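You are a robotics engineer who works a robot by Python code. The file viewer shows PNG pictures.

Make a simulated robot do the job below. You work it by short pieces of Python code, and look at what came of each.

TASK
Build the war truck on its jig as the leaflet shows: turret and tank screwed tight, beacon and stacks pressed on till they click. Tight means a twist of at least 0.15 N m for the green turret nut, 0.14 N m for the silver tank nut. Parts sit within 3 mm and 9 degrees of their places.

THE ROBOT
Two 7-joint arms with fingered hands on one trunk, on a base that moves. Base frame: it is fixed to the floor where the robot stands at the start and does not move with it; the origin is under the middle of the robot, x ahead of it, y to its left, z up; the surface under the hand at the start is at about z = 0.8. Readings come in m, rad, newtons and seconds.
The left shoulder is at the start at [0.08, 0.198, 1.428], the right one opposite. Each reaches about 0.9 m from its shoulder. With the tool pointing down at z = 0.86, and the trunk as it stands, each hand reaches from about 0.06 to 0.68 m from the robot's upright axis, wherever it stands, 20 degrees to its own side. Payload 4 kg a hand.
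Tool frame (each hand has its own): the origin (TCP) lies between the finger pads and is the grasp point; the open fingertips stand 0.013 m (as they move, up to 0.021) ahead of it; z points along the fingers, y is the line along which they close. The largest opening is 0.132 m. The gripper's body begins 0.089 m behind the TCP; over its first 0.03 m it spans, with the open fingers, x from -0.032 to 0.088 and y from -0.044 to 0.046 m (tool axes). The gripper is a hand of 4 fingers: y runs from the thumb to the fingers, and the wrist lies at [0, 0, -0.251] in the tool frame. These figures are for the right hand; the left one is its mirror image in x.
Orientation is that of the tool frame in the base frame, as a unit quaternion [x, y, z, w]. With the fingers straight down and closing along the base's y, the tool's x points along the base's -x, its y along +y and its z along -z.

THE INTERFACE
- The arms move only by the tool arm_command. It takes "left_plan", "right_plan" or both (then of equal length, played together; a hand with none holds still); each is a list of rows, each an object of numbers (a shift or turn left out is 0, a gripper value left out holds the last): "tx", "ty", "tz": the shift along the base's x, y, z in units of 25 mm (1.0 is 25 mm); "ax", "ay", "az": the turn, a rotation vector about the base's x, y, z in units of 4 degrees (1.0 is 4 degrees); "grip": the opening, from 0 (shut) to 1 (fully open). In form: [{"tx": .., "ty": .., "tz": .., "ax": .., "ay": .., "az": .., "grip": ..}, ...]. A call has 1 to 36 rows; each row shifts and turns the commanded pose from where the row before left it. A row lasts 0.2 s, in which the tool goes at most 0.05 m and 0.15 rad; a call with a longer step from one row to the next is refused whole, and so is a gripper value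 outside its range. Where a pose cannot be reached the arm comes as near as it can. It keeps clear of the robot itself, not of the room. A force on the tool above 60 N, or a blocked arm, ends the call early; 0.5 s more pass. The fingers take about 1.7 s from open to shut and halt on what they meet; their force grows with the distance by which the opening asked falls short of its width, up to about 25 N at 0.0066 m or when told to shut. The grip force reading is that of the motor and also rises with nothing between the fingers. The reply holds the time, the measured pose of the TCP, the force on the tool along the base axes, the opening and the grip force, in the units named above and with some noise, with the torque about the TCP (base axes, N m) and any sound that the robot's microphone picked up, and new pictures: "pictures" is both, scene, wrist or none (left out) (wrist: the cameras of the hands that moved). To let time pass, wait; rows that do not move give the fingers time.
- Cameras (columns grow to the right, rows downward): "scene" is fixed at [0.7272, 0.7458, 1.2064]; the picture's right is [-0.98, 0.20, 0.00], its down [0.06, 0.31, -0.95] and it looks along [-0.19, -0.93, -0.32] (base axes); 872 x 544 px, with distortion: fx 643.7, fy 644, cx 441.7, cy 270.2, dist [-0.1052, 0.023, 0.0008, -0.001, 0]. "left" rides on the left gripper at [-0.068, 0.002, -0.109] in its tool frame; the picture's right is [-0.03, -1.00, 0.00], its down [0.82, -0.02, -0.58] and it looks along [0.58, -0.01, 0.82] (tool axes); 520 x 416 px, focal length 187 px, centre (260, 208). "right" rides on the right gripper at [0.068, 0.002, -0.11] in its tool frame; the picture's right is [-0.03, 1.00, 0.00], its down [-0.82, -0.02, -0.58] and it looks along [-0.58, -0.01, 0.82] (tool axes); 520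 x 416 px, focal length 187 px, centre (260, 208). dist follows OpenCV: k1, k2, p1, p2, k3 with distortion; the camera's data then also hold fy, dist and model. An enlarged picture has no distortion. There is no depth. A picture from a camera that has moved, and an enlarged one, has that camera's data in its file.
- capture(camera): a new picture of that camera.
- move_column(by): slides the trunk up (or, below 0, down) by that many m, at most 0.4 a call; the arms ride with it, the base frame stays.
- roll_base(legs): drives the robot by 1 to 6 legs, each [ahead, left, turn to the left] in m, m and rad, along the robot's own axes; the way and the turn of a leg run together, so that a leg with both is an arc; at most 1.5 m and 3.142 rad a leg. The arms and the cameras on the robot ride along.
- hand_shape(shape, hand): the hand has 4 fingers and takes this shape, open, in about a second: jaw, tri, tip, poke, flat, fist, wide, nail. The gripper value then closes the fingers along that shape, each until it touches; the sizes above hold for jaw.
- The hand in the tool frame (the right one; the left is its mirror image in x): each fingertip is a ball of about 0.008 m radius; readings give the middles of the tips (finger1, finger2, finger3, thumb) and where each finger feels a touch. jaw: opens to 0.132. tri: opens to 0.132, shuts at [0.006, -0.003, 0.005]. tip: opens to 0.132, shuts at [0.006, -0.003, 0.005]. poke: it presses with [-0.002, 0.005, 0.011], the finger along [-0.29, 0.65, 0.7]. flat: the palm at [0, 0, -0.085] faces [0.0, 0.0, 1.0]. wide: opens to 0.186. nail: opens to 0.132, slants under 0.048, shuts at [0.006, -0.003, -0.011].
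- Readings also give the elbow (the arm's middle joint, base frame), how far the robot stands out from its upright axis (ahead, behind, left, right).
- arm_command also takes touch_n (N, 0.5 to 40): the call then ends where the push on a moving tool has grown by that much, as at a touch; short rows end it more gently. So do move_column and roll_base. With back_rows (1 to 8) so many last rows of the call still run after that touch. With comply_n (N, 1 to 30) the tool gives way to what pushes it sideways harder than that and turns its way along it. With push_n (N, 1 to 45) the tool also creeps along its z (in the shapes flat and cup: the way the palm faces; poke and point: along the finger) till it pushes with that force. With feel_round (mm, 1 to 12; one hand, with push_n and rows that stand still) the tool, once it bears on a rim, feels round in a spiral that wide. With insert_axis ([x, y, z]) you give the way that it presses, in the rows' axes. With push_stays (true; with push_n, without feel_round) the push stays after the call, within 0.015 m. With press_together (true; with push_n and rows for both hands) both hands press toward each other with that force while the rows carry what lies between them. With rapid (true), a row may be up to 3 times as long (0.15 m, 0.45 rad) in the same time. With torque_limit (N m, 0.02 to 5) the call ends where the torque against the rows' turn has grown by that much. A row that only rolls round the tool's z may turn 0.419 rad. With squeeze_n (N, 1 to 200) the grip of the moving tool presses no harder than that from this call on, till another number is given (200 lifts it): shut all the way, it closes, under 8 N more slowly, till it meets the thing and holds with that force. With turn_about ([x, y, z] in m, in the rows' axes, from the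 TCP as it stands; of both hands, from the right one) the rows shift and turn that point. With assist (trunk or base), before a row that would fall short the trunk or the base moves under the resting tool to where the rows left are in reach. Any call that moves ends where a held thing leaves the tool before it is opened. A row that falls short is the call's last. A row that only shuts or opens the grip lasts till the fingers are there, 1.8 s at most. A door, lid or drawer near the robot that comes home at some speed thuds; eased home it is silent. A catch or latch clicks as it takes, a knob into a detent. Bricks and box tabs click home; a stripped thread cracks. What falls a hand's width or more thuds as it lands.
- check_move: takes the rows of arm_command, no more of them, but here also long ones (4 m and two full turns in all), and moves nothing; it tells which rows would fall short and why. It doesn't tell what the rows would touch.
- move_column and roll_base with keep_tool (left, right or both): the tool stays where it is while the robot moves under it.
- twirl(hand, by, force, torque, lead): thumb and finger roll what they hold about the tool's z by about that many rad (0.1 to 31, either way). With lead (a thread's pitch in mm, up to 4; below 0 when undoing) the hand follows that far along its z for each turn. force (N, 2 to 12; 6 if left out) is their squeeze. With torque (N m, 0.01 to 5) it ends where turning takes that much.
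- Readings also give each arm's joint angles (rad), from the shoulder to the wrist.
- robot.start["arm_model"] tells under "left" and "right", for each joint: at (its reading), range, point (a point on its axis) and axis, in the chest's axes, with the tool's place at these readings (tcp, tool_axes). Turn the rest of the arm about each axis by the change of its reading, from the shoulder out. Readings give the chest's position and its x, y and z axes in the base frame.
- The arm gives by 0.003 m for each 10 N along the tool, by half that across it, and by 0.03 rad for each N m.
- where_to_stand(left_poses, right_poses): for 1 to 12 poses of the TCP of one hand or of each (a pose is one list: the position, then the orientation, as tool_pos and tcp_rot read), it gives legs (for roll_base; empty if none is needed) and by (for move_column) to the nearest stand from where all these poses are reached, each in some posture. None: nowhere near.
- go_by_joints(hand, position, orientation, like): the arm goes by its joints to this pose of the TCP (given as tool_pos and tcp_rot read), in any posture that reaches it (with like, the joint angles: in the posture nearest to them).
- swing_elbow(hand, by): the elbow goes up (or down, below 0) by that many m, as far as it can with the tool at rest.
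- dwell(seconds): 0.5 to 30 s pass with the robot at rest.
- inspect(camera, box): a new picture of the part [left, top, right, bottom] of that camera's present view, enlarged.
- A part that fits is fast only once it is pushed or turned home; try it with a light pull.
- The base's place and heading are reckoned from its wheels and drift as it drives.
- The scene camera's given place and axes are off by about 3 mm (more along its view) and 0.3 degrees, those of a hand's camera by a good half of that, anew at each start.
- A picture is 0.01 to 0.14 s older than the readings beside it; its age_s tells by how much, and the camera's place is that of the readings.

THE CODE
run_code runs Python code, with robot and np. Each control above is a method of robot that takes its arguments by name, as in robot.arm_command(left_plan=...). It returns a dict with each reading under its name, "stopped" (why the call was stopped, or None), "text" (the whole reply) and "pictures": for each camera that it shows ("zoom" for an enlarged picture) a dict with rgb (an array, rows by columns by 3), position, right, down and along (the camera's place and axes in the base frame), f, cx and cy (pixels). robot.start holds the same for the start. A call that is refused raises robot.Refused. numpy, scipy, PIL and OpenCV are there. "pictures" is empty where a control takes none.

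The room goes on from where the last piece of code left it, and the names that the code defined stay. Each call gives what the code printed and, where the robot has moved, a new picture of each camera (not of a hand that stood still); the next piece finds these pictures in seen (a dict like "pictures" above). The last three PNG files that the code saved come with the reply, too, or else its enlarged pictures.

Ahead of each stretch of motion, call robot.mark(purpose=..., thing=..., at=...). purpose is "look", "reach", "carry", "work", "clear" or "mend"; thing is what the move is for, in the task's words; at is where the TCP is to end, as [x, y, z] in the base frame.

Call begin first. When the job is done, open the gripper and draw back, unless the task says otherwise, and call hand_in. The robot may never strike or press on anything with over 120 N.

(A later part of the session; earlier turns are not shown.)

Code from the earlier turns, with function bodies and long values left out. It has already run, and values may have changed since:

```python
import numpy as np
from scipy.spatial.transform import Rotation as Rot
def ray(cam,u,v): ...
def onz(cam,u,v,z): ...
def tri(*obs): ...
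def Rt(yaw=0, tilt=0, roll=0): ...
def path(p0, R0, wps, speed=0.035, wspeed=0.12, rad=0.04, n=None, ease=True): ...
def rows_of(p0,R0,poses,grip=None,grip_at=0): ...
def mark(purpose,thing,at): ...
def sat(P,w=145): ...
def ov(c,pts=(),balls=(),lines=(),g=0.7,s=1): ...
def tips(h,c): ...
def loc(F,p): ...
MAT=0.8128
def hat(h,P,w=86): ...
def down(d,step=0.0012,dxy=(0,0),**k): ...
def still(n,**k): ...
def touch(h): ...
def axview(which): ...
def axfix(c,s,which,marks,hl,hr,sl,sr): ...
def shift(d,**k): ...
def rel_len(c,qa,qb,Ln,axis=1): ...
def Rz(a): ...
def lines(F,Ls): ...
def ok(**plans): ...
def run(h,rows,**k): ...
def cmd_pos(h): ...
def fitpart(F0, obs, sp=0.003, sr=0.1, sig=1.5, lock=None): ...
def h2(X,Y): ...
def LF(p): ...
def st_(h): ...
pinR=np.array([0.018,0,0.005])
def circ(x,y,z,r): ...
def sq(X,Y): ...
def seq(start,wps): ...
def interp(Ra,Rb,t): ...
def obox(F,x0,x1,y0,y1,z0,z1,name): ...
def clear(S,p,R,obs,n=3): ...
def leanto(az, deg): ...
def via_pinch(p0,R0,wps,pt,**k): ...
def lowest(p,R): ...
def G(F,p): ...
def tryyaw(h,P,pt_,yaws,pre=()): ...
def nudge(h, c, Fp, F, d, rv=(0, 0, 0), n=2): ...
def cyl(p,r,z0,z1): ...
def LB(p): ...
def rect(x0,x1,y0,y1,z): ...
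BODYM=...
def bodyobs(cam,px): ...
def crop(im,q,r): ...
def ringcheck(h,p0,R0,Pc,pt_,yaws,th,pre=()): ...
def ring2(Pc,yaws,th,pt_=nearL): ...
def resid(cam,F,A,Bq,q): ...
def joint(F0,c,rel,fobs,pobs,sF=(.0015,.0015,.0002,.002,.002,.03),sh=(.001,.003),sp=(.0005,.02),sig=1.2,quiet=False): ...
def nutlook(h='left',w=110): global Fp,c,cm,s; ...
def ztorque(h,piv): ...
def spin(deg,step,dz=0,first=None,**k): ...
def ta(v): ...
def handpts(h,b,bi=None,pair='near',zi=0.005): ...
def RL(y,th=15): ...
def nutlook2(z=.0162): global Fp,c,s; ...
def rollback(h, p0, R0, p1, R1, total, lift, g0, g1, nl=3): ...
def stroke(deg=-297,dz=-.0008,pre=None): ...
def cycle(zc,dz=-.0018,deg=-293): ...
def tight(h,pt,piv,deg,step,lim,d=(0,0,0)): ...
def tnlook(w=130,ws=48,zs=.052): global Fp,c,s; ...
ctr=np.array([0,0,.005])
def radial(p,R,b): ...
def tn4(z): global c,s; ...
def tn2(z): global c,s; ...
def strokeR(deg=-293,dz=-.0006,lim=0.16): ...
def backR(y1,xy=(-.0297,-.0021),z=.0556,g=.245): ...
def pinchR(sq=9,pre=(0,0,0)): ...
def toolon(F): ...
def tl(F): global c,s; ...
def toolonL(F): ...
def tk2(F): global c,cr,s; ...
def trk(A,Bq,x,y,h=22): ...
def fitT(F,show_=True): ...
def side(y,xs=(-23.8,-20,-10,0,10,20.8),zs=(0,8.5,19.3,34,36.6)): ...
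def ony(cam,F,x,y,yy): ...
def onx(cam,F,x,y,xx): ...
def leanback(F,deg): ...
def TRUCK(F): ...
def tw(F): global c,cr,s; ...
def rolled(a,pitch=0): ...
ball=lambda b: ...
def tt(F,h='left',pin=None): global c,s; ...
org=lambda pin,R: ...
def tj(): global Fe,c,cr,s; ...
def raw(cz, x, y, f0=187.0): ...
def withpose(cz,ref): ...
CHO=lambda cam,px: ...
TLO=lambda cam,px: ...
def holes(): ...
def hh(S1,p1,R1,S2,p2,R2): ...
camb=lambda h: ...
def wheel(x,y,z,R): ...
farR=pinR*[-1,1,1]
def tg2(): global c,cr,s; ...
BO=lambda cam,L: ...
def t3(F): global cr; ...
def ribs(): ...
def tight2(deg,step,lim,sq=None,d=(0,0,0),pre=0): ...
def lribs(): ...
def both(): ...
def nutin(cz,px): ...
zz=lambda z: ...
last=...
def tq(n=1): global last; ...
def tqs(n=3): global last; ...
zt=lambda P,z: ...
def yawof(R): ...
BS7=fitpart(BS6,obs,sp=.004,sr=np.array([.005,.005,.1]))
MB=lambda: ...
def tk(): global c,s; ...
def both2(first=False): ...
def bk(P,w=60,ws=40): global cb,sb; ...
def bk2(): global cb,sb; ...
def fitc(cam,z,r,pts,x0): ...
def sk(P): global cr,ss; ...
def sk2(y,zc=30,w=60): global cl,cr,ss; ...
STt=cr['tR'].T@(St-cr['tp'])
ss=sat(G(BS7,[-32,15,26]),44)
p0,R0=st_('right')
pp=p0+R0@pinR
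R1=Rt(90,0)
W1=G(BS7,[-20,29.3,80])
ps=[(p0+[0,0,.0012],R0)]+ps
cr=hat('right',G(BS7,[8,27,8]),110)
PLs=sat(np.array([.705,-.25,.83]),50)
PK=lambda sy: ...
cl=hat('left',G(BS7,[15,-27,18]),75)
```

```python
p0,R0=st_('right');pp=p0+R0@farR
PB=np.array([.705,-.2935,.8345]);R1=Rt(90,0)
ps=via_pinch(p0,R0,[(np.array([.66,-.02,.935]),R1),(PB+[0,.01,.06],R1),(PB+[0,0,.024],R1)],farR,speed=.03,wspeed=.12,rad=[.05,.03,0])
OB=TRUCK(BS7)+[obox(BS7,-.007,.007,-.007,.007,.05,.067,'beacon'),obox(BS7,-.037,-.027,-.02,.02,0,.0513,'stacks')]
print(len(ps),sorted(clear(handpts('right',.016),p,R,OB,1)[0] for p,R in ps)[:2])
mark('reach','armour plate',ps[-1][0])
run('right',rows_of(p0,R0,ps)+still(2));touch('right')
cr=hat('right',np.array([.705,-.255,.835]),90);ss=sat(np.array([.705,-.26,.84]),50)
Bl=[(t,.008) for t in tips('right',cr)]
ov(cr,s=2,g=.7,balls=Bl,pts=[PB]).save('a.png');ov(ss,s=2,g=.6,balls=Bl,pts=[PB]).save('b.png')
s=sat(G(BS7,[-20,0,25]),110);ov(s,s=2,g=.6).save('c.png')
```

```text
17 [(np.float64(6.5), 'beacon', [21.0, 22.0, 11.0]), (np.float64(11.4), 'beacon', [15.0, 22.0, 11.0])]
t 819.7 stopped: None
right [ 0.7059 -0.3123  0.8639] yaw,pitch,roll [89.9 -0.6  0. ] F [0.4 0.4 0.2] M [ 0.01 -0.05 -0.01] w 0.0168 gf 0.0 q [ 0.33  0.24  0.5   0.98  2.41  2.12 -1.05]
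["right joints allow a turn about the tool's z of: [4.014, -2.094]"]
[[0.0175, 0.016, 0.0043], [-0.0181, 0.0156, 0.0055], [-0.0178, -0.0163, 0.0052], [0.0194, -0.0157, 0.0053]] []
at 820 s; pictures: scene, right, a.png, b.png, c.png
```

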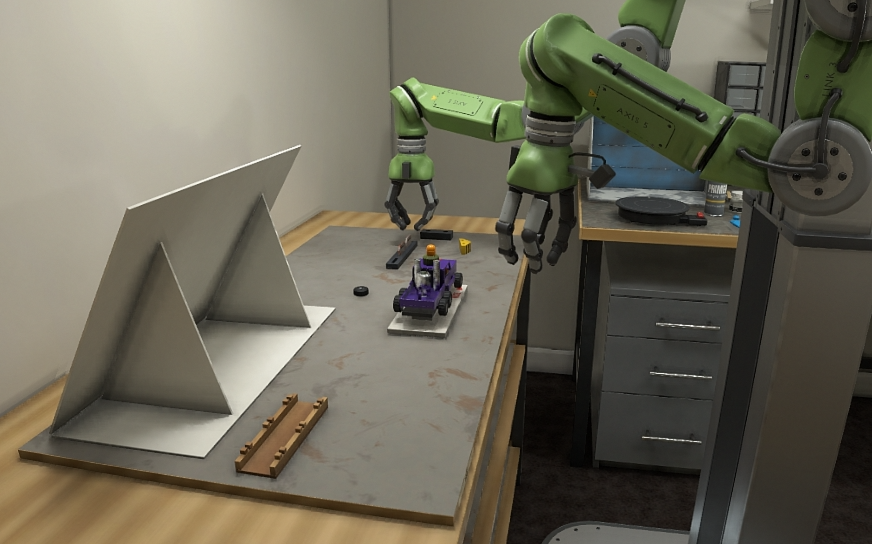

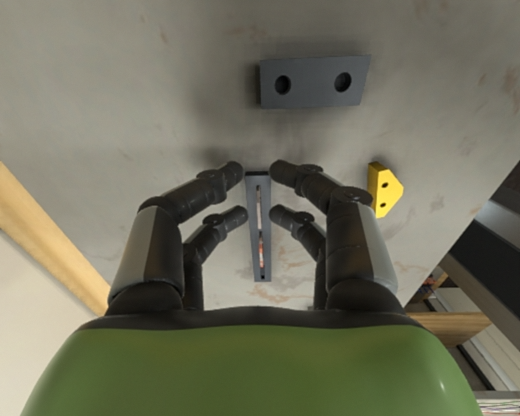

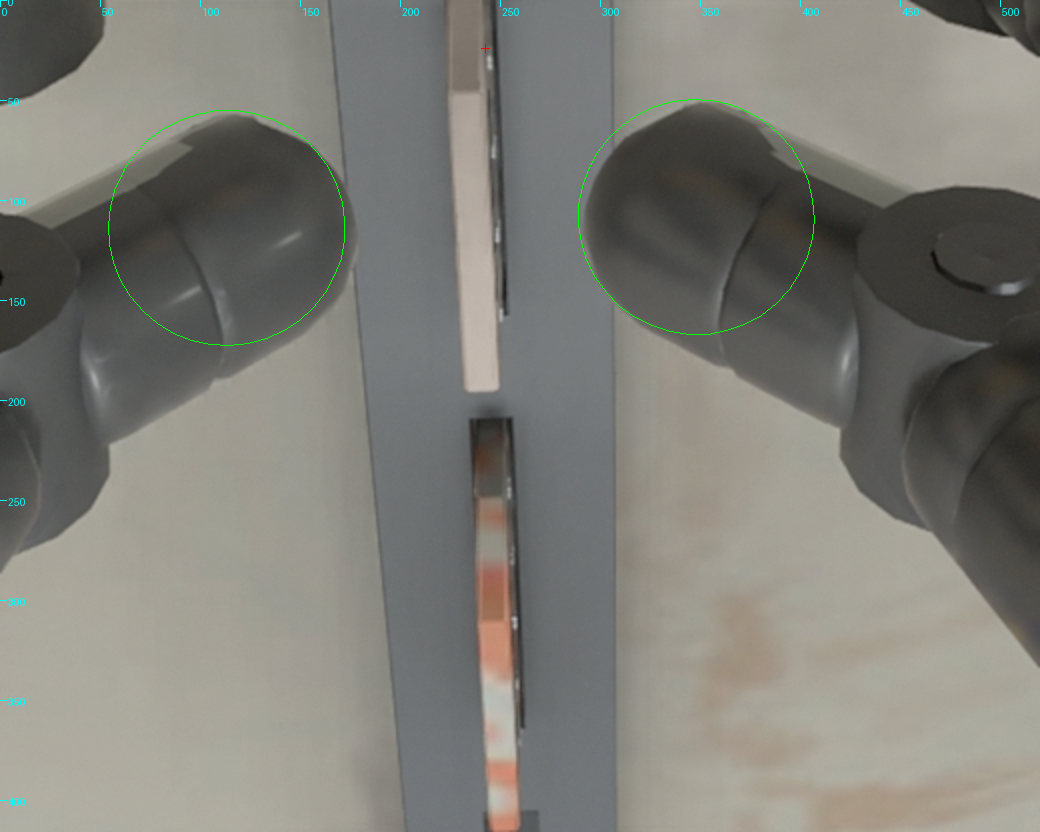

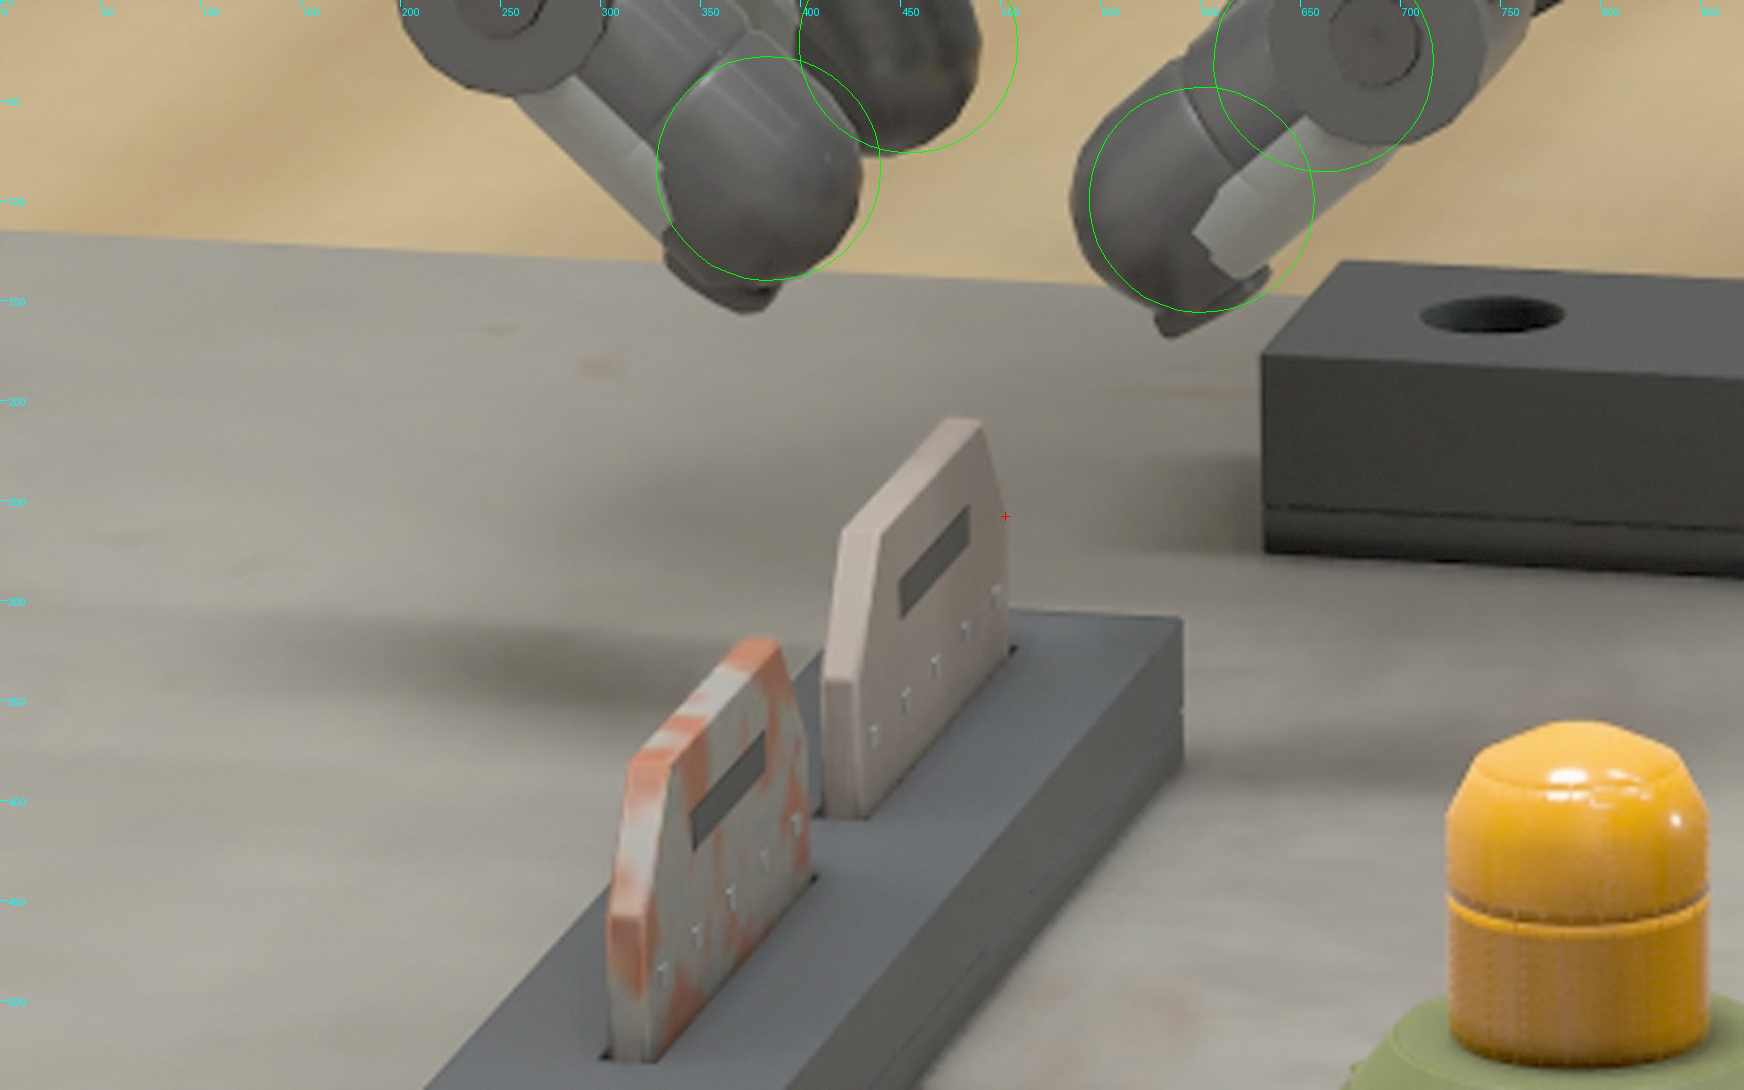

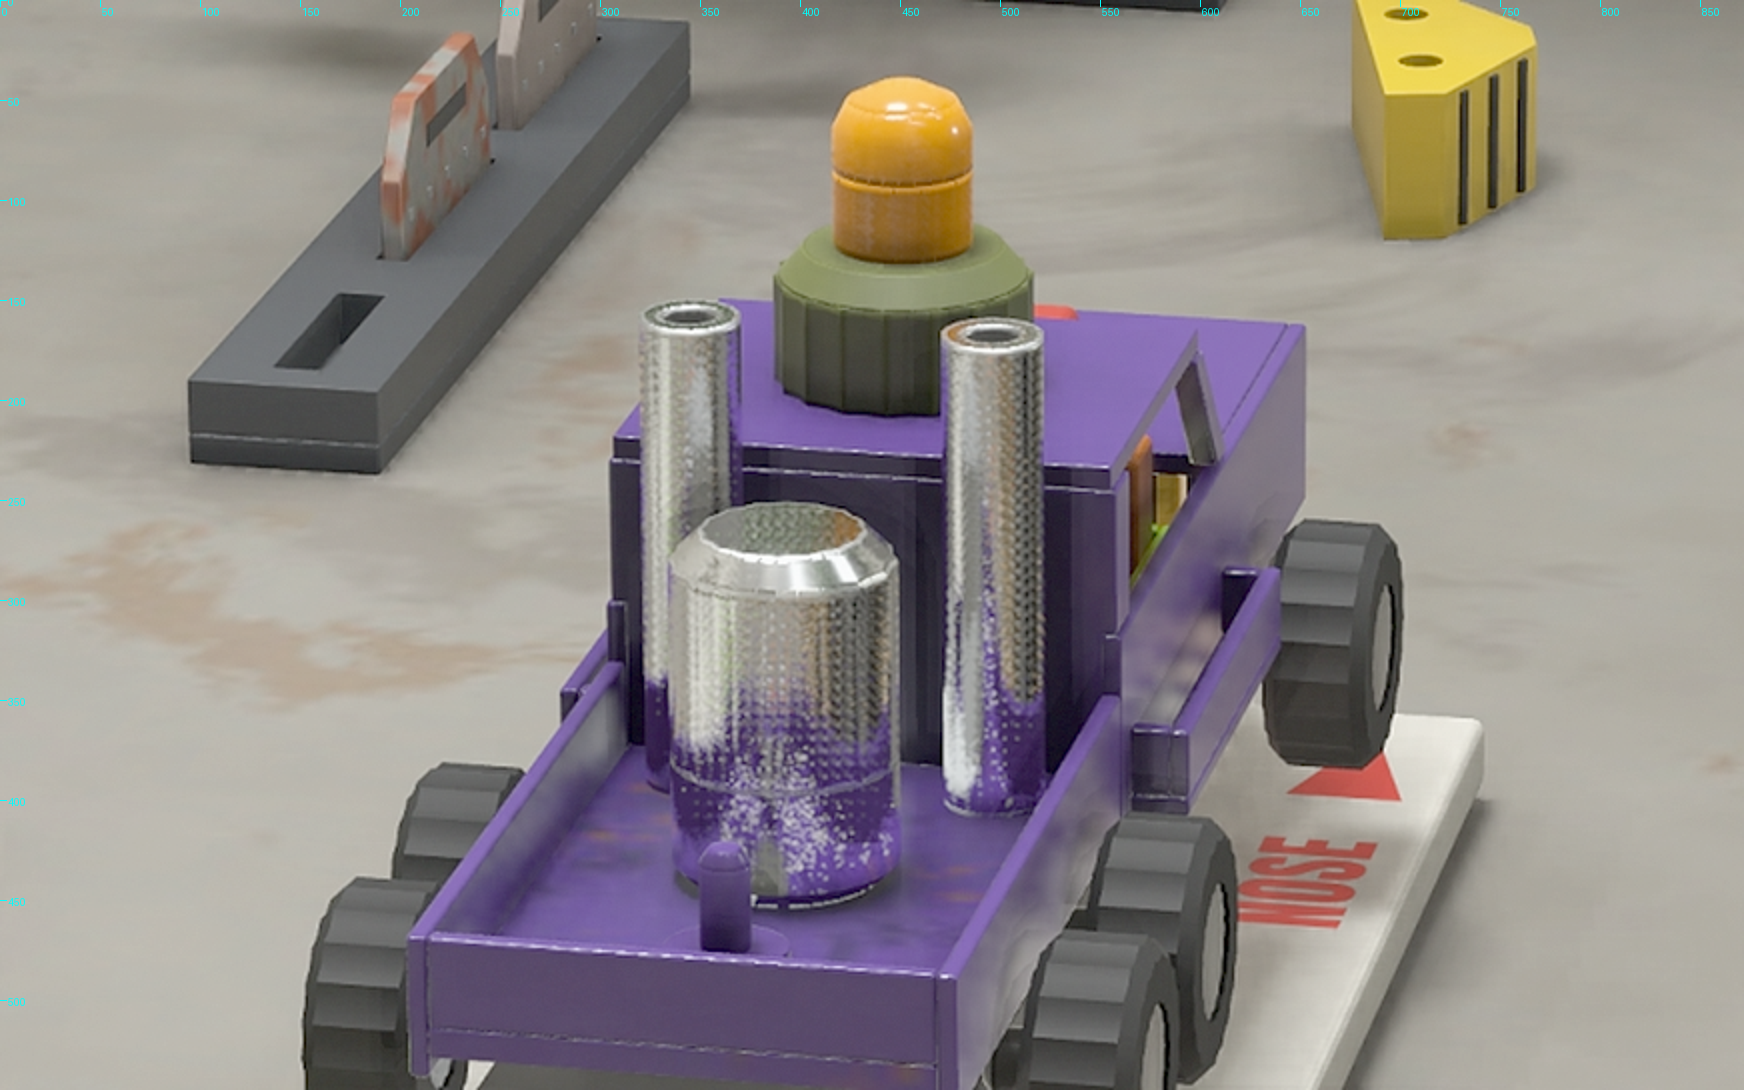

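```python
Tf,r=tri((cr,232.5,45.5),(ss,482,210));Tr,r2=tri((cr,241,195),(ss,431,266.5));print(Tf,r,Tr,r2,np.linalg.norm(Tf-Tr))
Af,r=tri((cr,247,310),(ss,379,320));print('A top front',Af,r)
ux=(Tf-Tr);ux[2]=0;ux/=np.linalg.norm(ux);print(np.degrees(np.arctan2(ux[1],ux[0])))
def onplane(cam,q,P,n):
    o,d=ray(cam,*q);return o+d*np.dot(P-o,n)/np.dot(d,n)
nrm=np.cross([0,0,1],ux)
for n_,q in [('B rear chamfer start',(420,341)),('B rear rack',(422,409)),('A rear chamfer',(313.5,458)),('A rear top',(325,381)),('A rear rack',(316,530))]:
    print(n_,onplane(ss,q,Tf+(0 if 1 else 0),nrm))
print(onz(ss,422,409,.823),onz(ss,316,530,.823),onz(ss,591,384,MAT),onz(cr,245.5,209,.823))
c2=hat('right',np.array([.7066,-.293,.835]),60);ov(c2,s=2,g=.7,pts=[Tf]).save('a.png')
```

```text
[ 0.7072 -0.2939  0.8413] [0.0008, 0.0008] [ 0.7069 -0.2639  0.8412] [0.0008, 0.0008] 0.02993603931030838
A top front [ 0.7068 -0.2362  0.8413] [0.001, 0.001]
-89.34011459412338
B rear chamfer start [ 0.7068 -0.2538  0.8335]
B rear rack [ 0.7068 -0.2541  0.8235]
A rear chamfer [ 0.7061 -0.1955  0.8339]
A rear top [ 0.7062 -0.2023  0.8427]
A rear rack [ 0.7061 -0.1959  0.8237]
[ 0.7072 -0.2556  0.823 ] [ 0.7067 -0.1981  0.823 ] [ 0.6953 -0.3056  0.8128] [ 0.706  -0.2445  0.823 ]
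at 820 s; pictures: a.png
```

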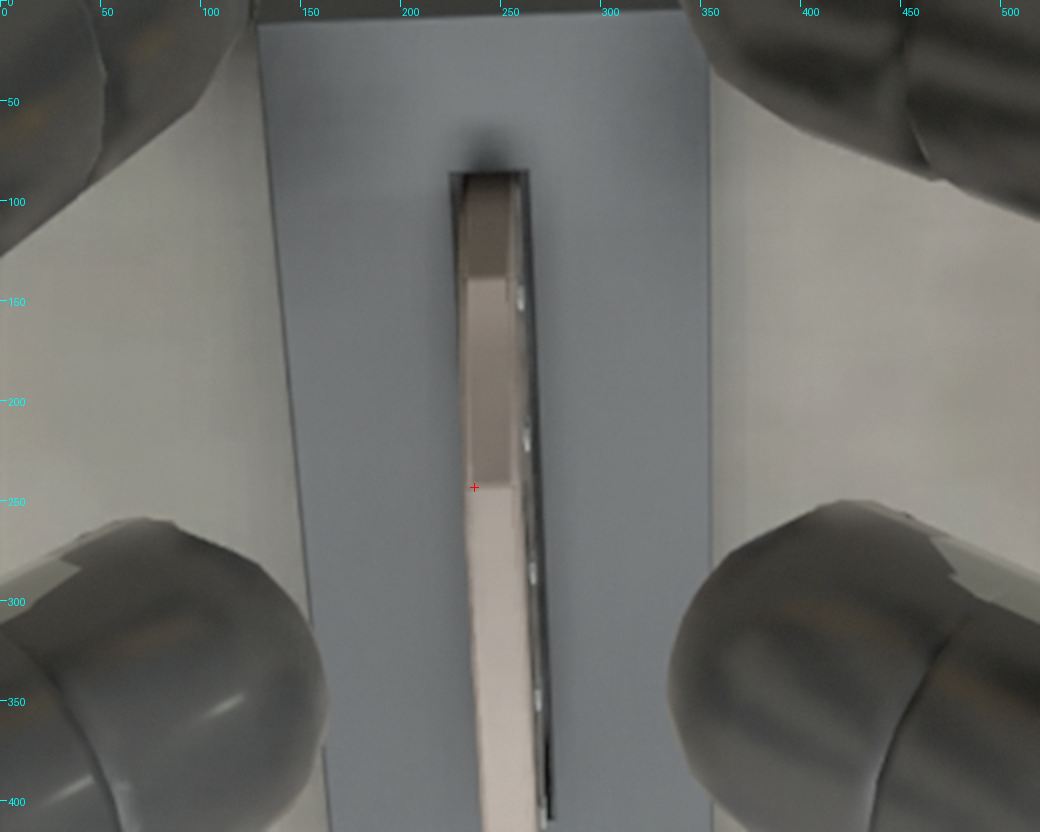

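```python
Tf2=onz(c2,245,242,.8415);Fe=onz(c2,243,139,.8325);Fr_=onz(c2,244,88,.8225);print(Tf2,Fe,Fr_)
bm=onz(c2,249,345,(c2['tp']+c2['tR']@farR)[2]);print('ball mid in tool',c2['tR'].T@(bm-c2['tp'])*1000)
p0,R0=st_('right');pe=c2['tp']+c2['tR']@(farR+[0,.0003,0])
tgt=np.array([Tf2[0]-.0002,Tf2[1]-.0008,.8342]);d=tgt-pe;print(d)
R1=Rz(.6)@Rt(90,0);pp=p0+R0@farR
ps=via_pinch(p0,R0,[(pp+d*[1,1,.5],R1),(pp+d,R1)],farR,n=6,rad=.004)
mark('reach','armour plate',ps[-1][0])
run('right',rows_of(p0,R0,ps)+still(2));touch('right')
def pk(P):
    global cr,ss
    cr=hat('right',P+[0,.004,0],64);ss=sat(P+[0,.01,0],36);Bl=[(t,.008) for t in tips('right',cr)]
    ov(cr,s=2,g=.7,balls=Bl,pts=[P]).save('a.png');ov(ss,s=2,g=.6,balls=Bl,pts=[P]).save('b.png');print((cr['tp']+cr['tR']@farR-P)*1000)
pk(tgt)
```

```text
[ 0.7065 -0.2942  0.8415] [ 0.7065 -0.3008  0.8325] [ 0.7066 -0.3013  0.8225]
ball mid in tool [-18.2609   0.2579   4.9981]
[ 0.0004 -0.0001 -0.0248]
t 821.4 stopped: None
right [ 0.7073 -0.3118  0.84  ] yaw,pitch,roll [90.5  0.2 -0. ] F [ 0.9 -0.1  0.8] M [0.02 0.03 0.  ] w 0.0168 gf 0.0 q [ 0.32  0.27  0.44  0.94  2.46  2.03 -1.01]
["right joints allow a turn about the tool's z of: [4.014, -2.094]"]
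[[0.0175, 0.016, 0.0043], [-0.0181, 0.0156, 0.0055], [-0.0178, -0.0163, 0.0052], [0.0194, -0.0157, 0.0053]] []
[0.6683 0.5255 0.9374]
at 821 s; pictures: scene, right, a.png, b.png
```

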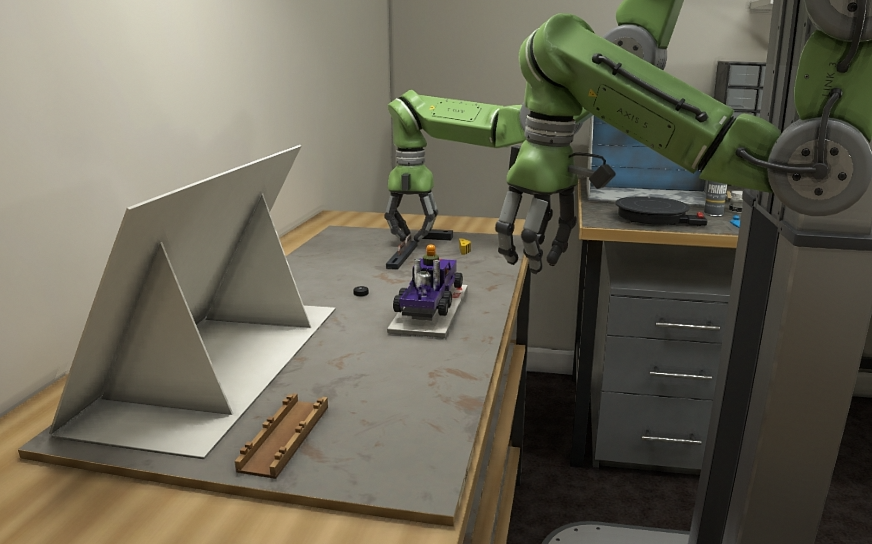

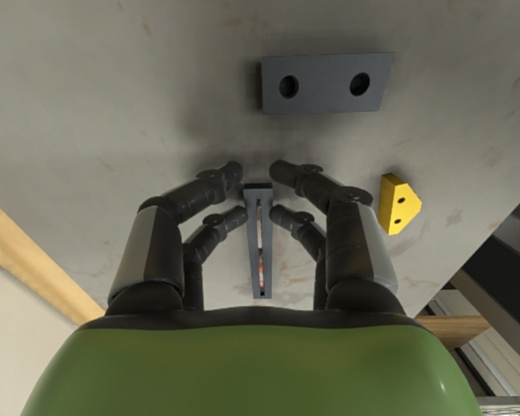

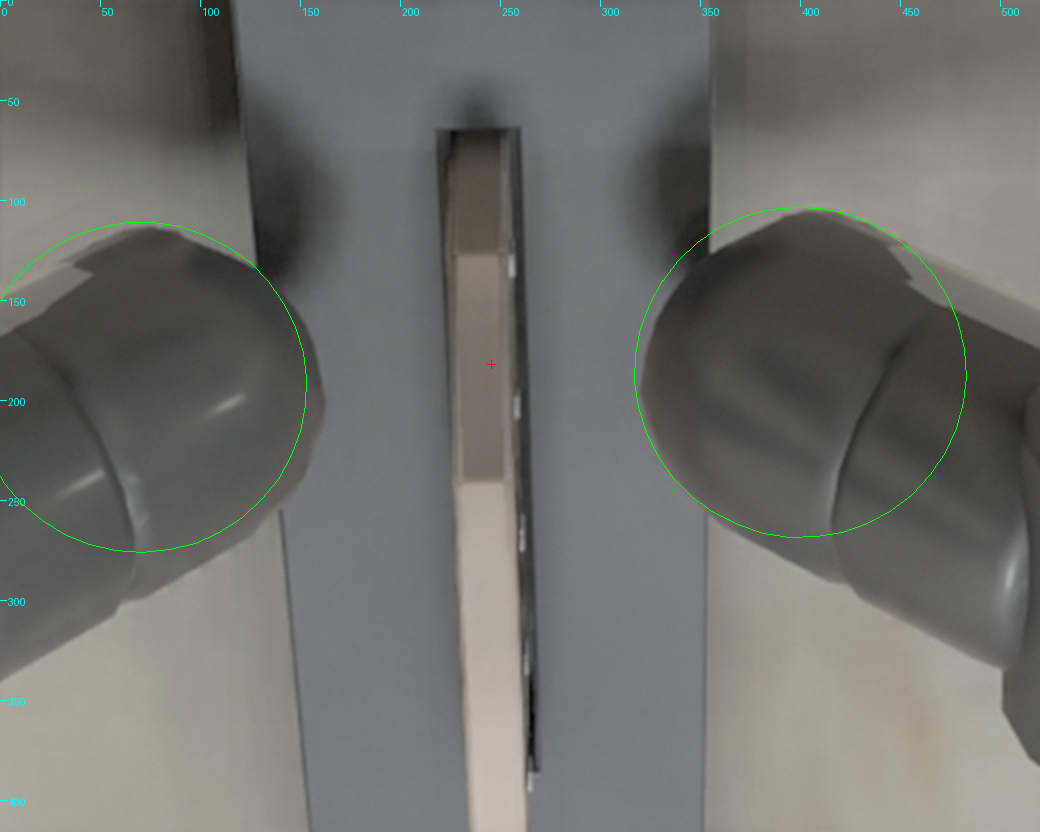

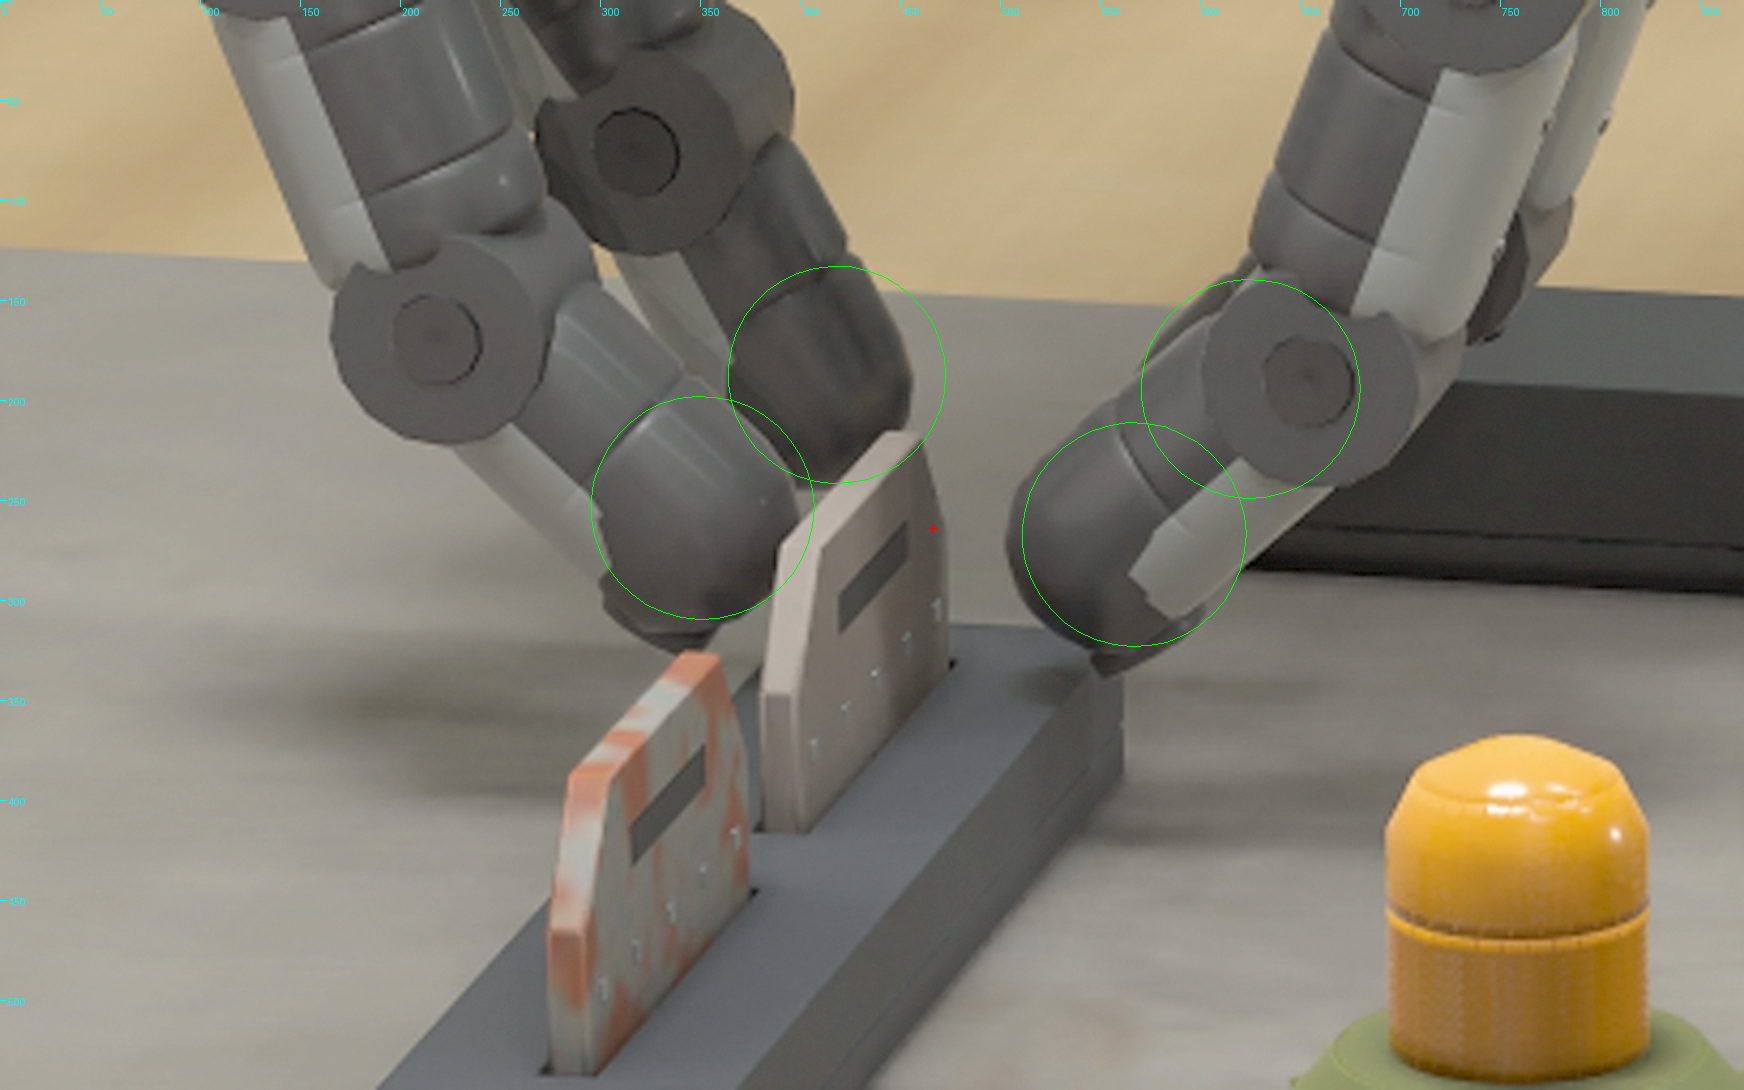

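```python
run('right',[shift([0,0,-.0007])]+still(1,grip=0.0)+still(4),squeeze_n=4);touch('right');print(last.get('right_mean force'));pk(tgt)
```

```text
t 823.3 stopped: None
right [ 0.7061 -0.3117  0.8384] yaw,pitch,roll [90.5  0.2 -0. ] F [0.  0.8 0.9] M [ 0.   -0.01  0.01] w 0.0 gf 3.9 q [ 0.32  0.27  0.44  0.95  2.46  2.03 -1.  ]
["right joints allow a turn about the tool's z of: [4.014, -2.094]"]
[[0.0186, 0.0051, 0.0053], [-0.0181, 0.0084, 0.0048], [-0.0173, -0.0078, 0.0046], [0.0189, -0.0069, 0.0053]] ['right_touch: [-, [-0.0177, 0.0021, 0.0054], [-0.0182, -0.0012, 0.0053], -]']
[0.14, 0.16, 0.1]
[-0.1444  1.2947 -0.2814]
at 823 s; pictures: scene, right, a.png, b.png
```

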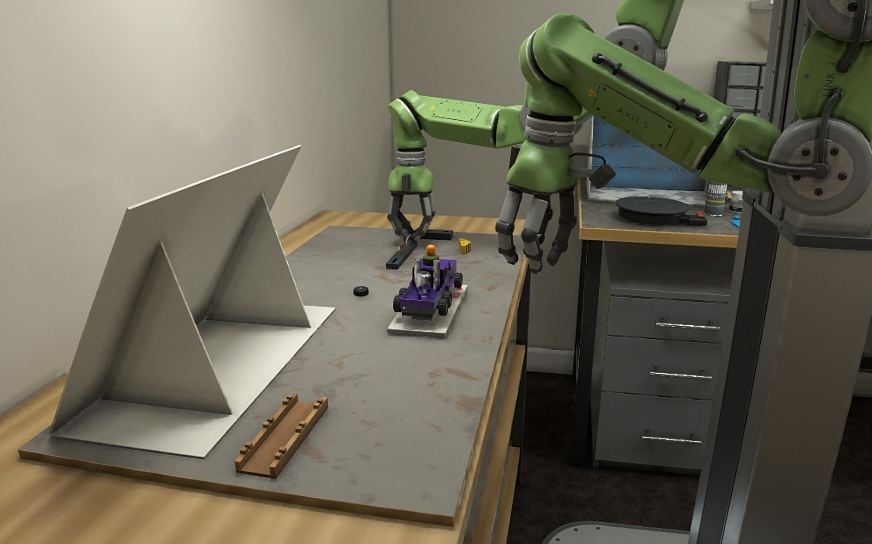

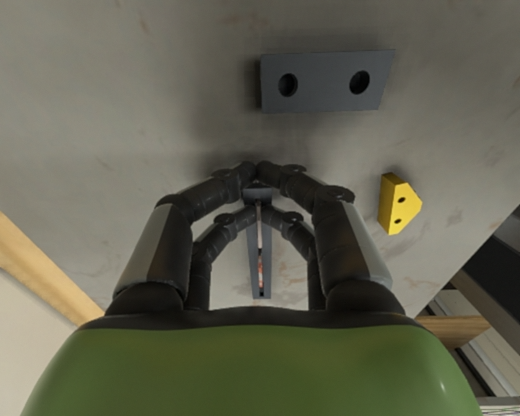

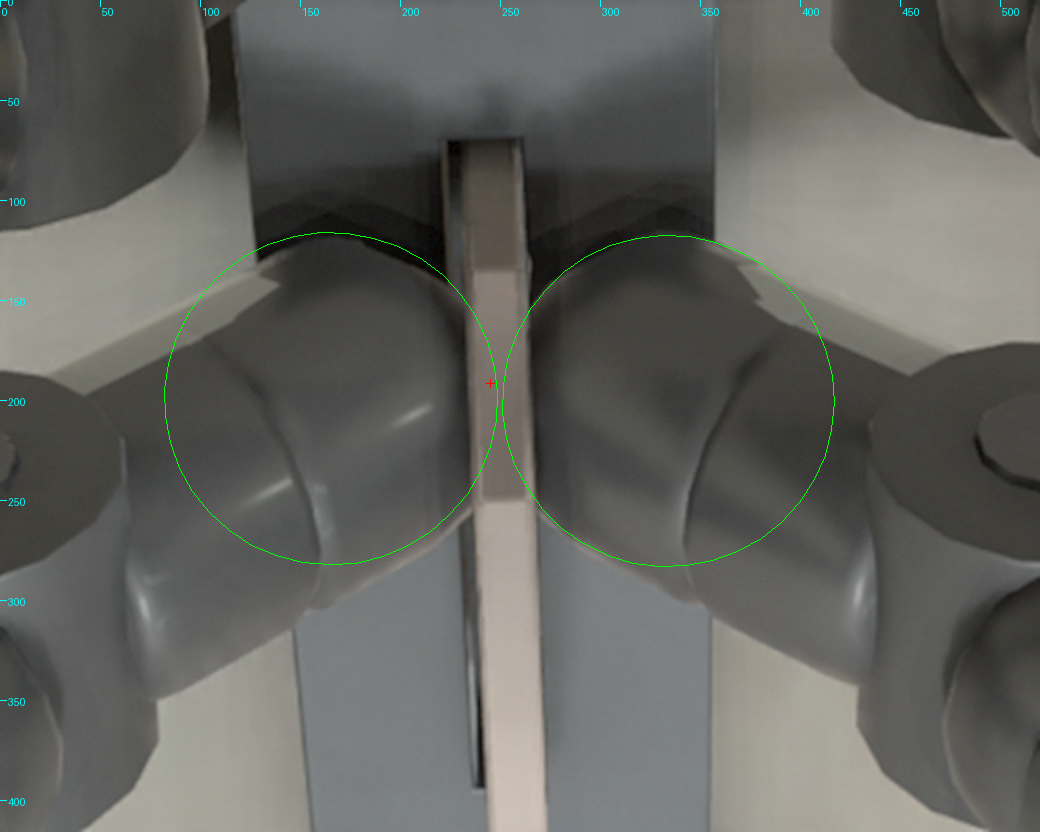

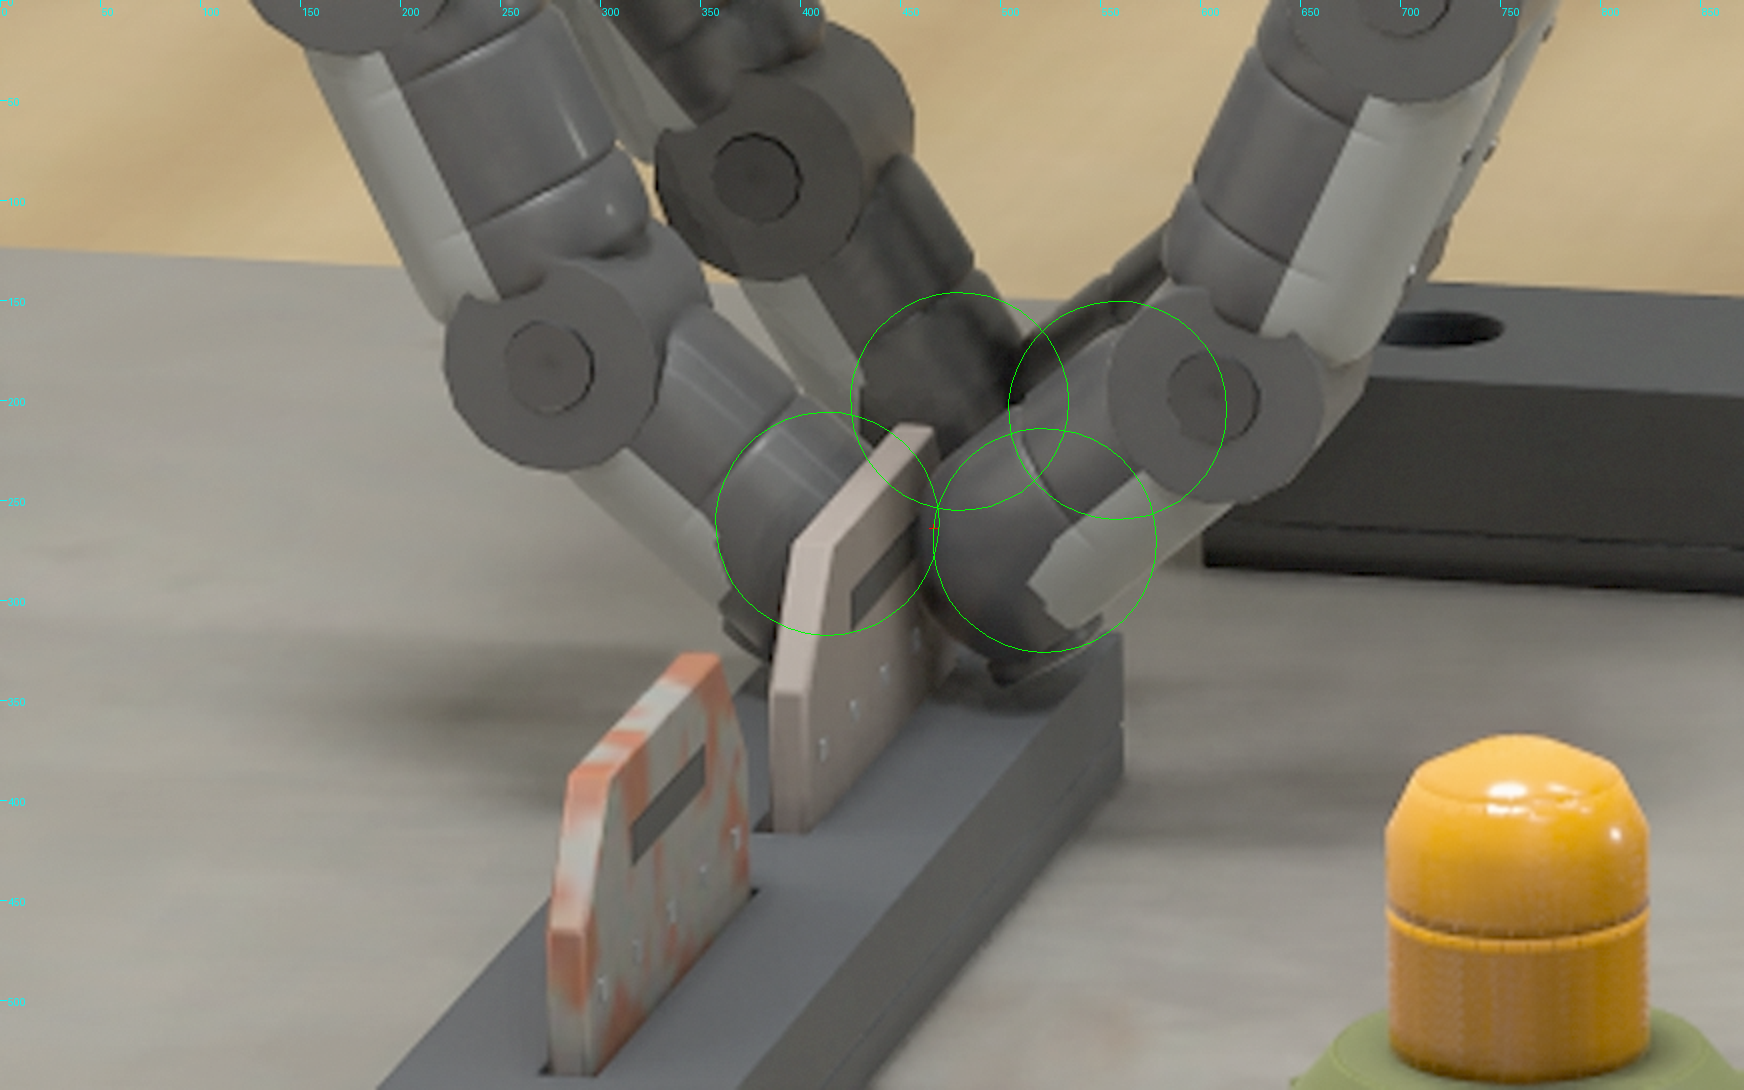

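```python
PLM=lambda:[[(x/1e3,y/1e3,z/1e3) for x,z in[(0,0),(43.4,0),(43.4,16.5),(36.7,25.5),(6.7,25.5),(0,16.5),(0,0)]] for y in(-1.35,1.35)]
Tf3=onz(cr,251,250,.8417);PF0=(Tf3+[0,.0367,-.0255],np.array([[0,-1,0],[1,0,0],[0,0,1.]]).T)
PFt=(cr['tR'].T@(PF0[0]-cr['tp']),cr['tR'].T@PF0[1]);print('pinch in plate',loc(PF0,cr['tp']+cr['tR']@farR)*1000)
def plate_tool(F,x,y,z,th,roll=0):
    Rp=F[1]@Rot.from_euler('x',roll,degrees=True).as_matrix()@Rot.from_euler('y',-th,degrees=True).as_matrix()
    R=Rp@PFt[1].T;return G(F,[x,y,z])-R@PFt[0],R
p0,R0=st_('right')
pH,RH=plate_tool(BS7,9,-32,24,21);pA,RA=plate_tool(BS7,50,-42,50,21)
pre=[(p0+[0,0,z],R0) for z in (.0015,.004,.008)]
ps=pre+path(*pre[-1],[(p0+[0,0,.05],R0),(pA,RA),(pH,RH)],speed=.024,wspeed=.1,rad=[.025,.03,0])
plp=[(PFt[0]+PFt[1]@np.array([x,0,z])/1e3,.0014) for x in(0,10,20,30,43) for z in(0,8,16)]
hp=handpts('right',.008,.006,pair='far')+plp
RACK=[obox((np.zeros(3),np.eye(3)),.705,.708,-.243,-.198,.8,.842,'plateA'),obox((np.zeros(3),np.eye(3)),.57,.62,-.32,-.26,.8,.835,'ram')]
print(len(ps),sorted(clear(hp,p,R,OB+RACK,1)[0] for p,R in ps)[:3])
pL,RLl=st_('left');print(min(hh(handpts('left',.02)+camb('left'),pL,RLl,hp+camb('right'),*b_) for b_ in ps))
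pE,RE=plate_tool(BS7,7.6,-27,1,21);print('end ball',loc(BS7,pE+RE@farR)*1000,clear(handpts('right',.0125),pE,RE,OB,4))
rowsP=rows_of(p0,R0,ps)+still(2);print(robot.check_move(right_plan=rowsP+rows_of(pH,RH,[(pE,RE)]))['text'][:200])
```

```text
pinch in plate [36.5457  0.3795 17.7186]
22 [(np.float64(5.7), 'roof', [-45.0, 0.0, 15.0]), (np.float64(7.1), 'roof', [-55.0, 0.0, 15.0]), (np.float64(12.5), 'roof', [-55.0, -0.0, 23.0])]
(np.float64(102.6), [0.0, 0.0, -227.0], [0.0, 0.0, -300.0])
end ball [ 35.3685 -26.6205  30.6385] [(np.float64(-0.7), 'engine', [-15.0, -19.0, 11.0]), (np.float64(1.2), 'sides', [-21.0, -14.0, 13.0]), (np.float64(2.4), 'roof', [-18.0, -30.0, -6.0]), (np.float64(4.3), 'nut', [-18.0, -36.0, -20.0])]
every row is in reach
right fingertips at the last pose, as now bent (base frame): [[0.5, -0.245, 0.898], [0.51, -0.212, 0.885], [0.525, -0.218, 0.885], [0.511, -0.25, 0.898]]
at 823 s; pictures: scene
```

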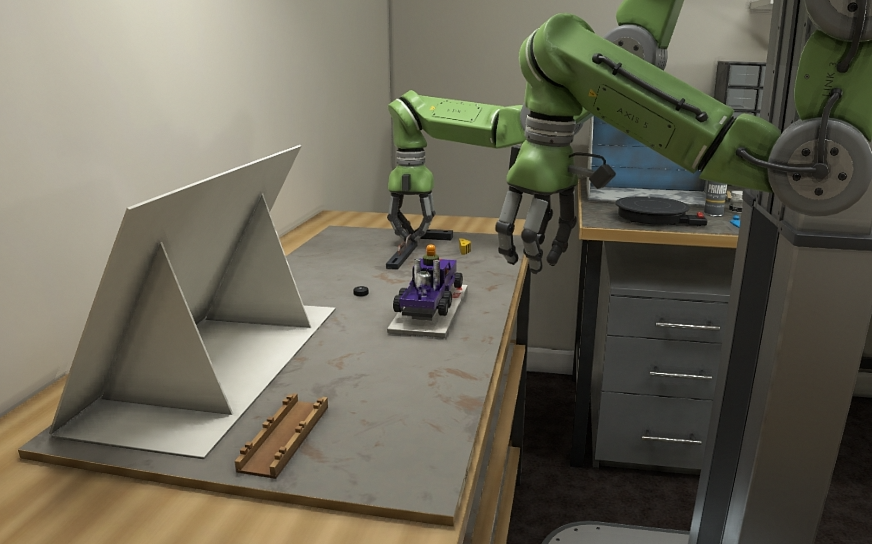

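```python
pH,RH=plate_tool(BS7,9,-32,17,23);pA,RA=plate_tool(BS7,45,-42,45,23)
ps=pre+path(*pre[-1],[(p0+[0,0,.05],R0),(pA,RA),(pH,RH)],speed=.024,wspeed=.1,rad=[.025,.03,0])
print(len(ps),sorted(clear(hp,p,R,OB+RACK,1)[0] for p,R in ps)[:3])
mark('carry','armour plate',ps[-1][0])
run('right',rows_of(p0,R0,ps)+still(2));touch('right')
def pv(sy,F=None):
    global cr,ss,cl,PFn
    F=F or BS7
    cr=hat('right',G(F,[14,sy*27,18]),80);ss=sat(G(F,[12,sy*27,22]),44);cl=hat('left',G(F,[22,sy*27,22]),70)
    PFn=(cr['tp']+cr['tR']@PFt[0],cr['tR']@PFt[1])
    L=lines(F,BODYM[:2]+PK(sy))+lines(PFn,PLM())
    ov(cr,s=2,g=.7,lines=L).save('a.png');ov(ss,s=2,g=.6,lines=L).save('b.png');ov(cl,s=2,g=.6,lines=L).save('c.png');print('corner',(loc(F,PFn[0])*1000).round(1),'ball',(loc(F,cr['tp']+cr['tR']@farR)*1000).round(1))
pv(-1)
```

```text
22 [(np.float64(5.1), 'sides', [-55.0, -0.0, 23.0]), (np.float64(6.8), 'sides', [-55.0, -0.0, 23.0]), (np.float64(11.2), 'roof', [-55.0, 0.0, 15.0])]
t 828.9 stopped: None
right [ 0.5547 -0.0121  0.9144] yaw,pitch,roll [ 91.    0.4 -23.3] F [-0.6 -0.3  0. ] M [-0.02 -0.04  0.02] w 0.0 gf 4.5 q [-0.66 -0.27  0.99  1.1   1.51  2.84 -0.76]
["right joints allow a turn about the tool's z of: [3.665, -2.793]"]
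[[0.0186, 0.0051, 0.0053], [-0.0181, 0.0084, 0.0048], [-0.0173, -0.0078, 0.0046], [0.0189, -0.0069, 0.0053]] ['right_touch: [-, [-0.018, 0.002, 0.0056], [-0.0188, -0.001, 0.0052], -]']
corner [  7.8 -33.2  17.4] ball [ 34.5 -32.6  47.9]
at 829 s; pictures: scene, right, a.png, b.png, c.png
```

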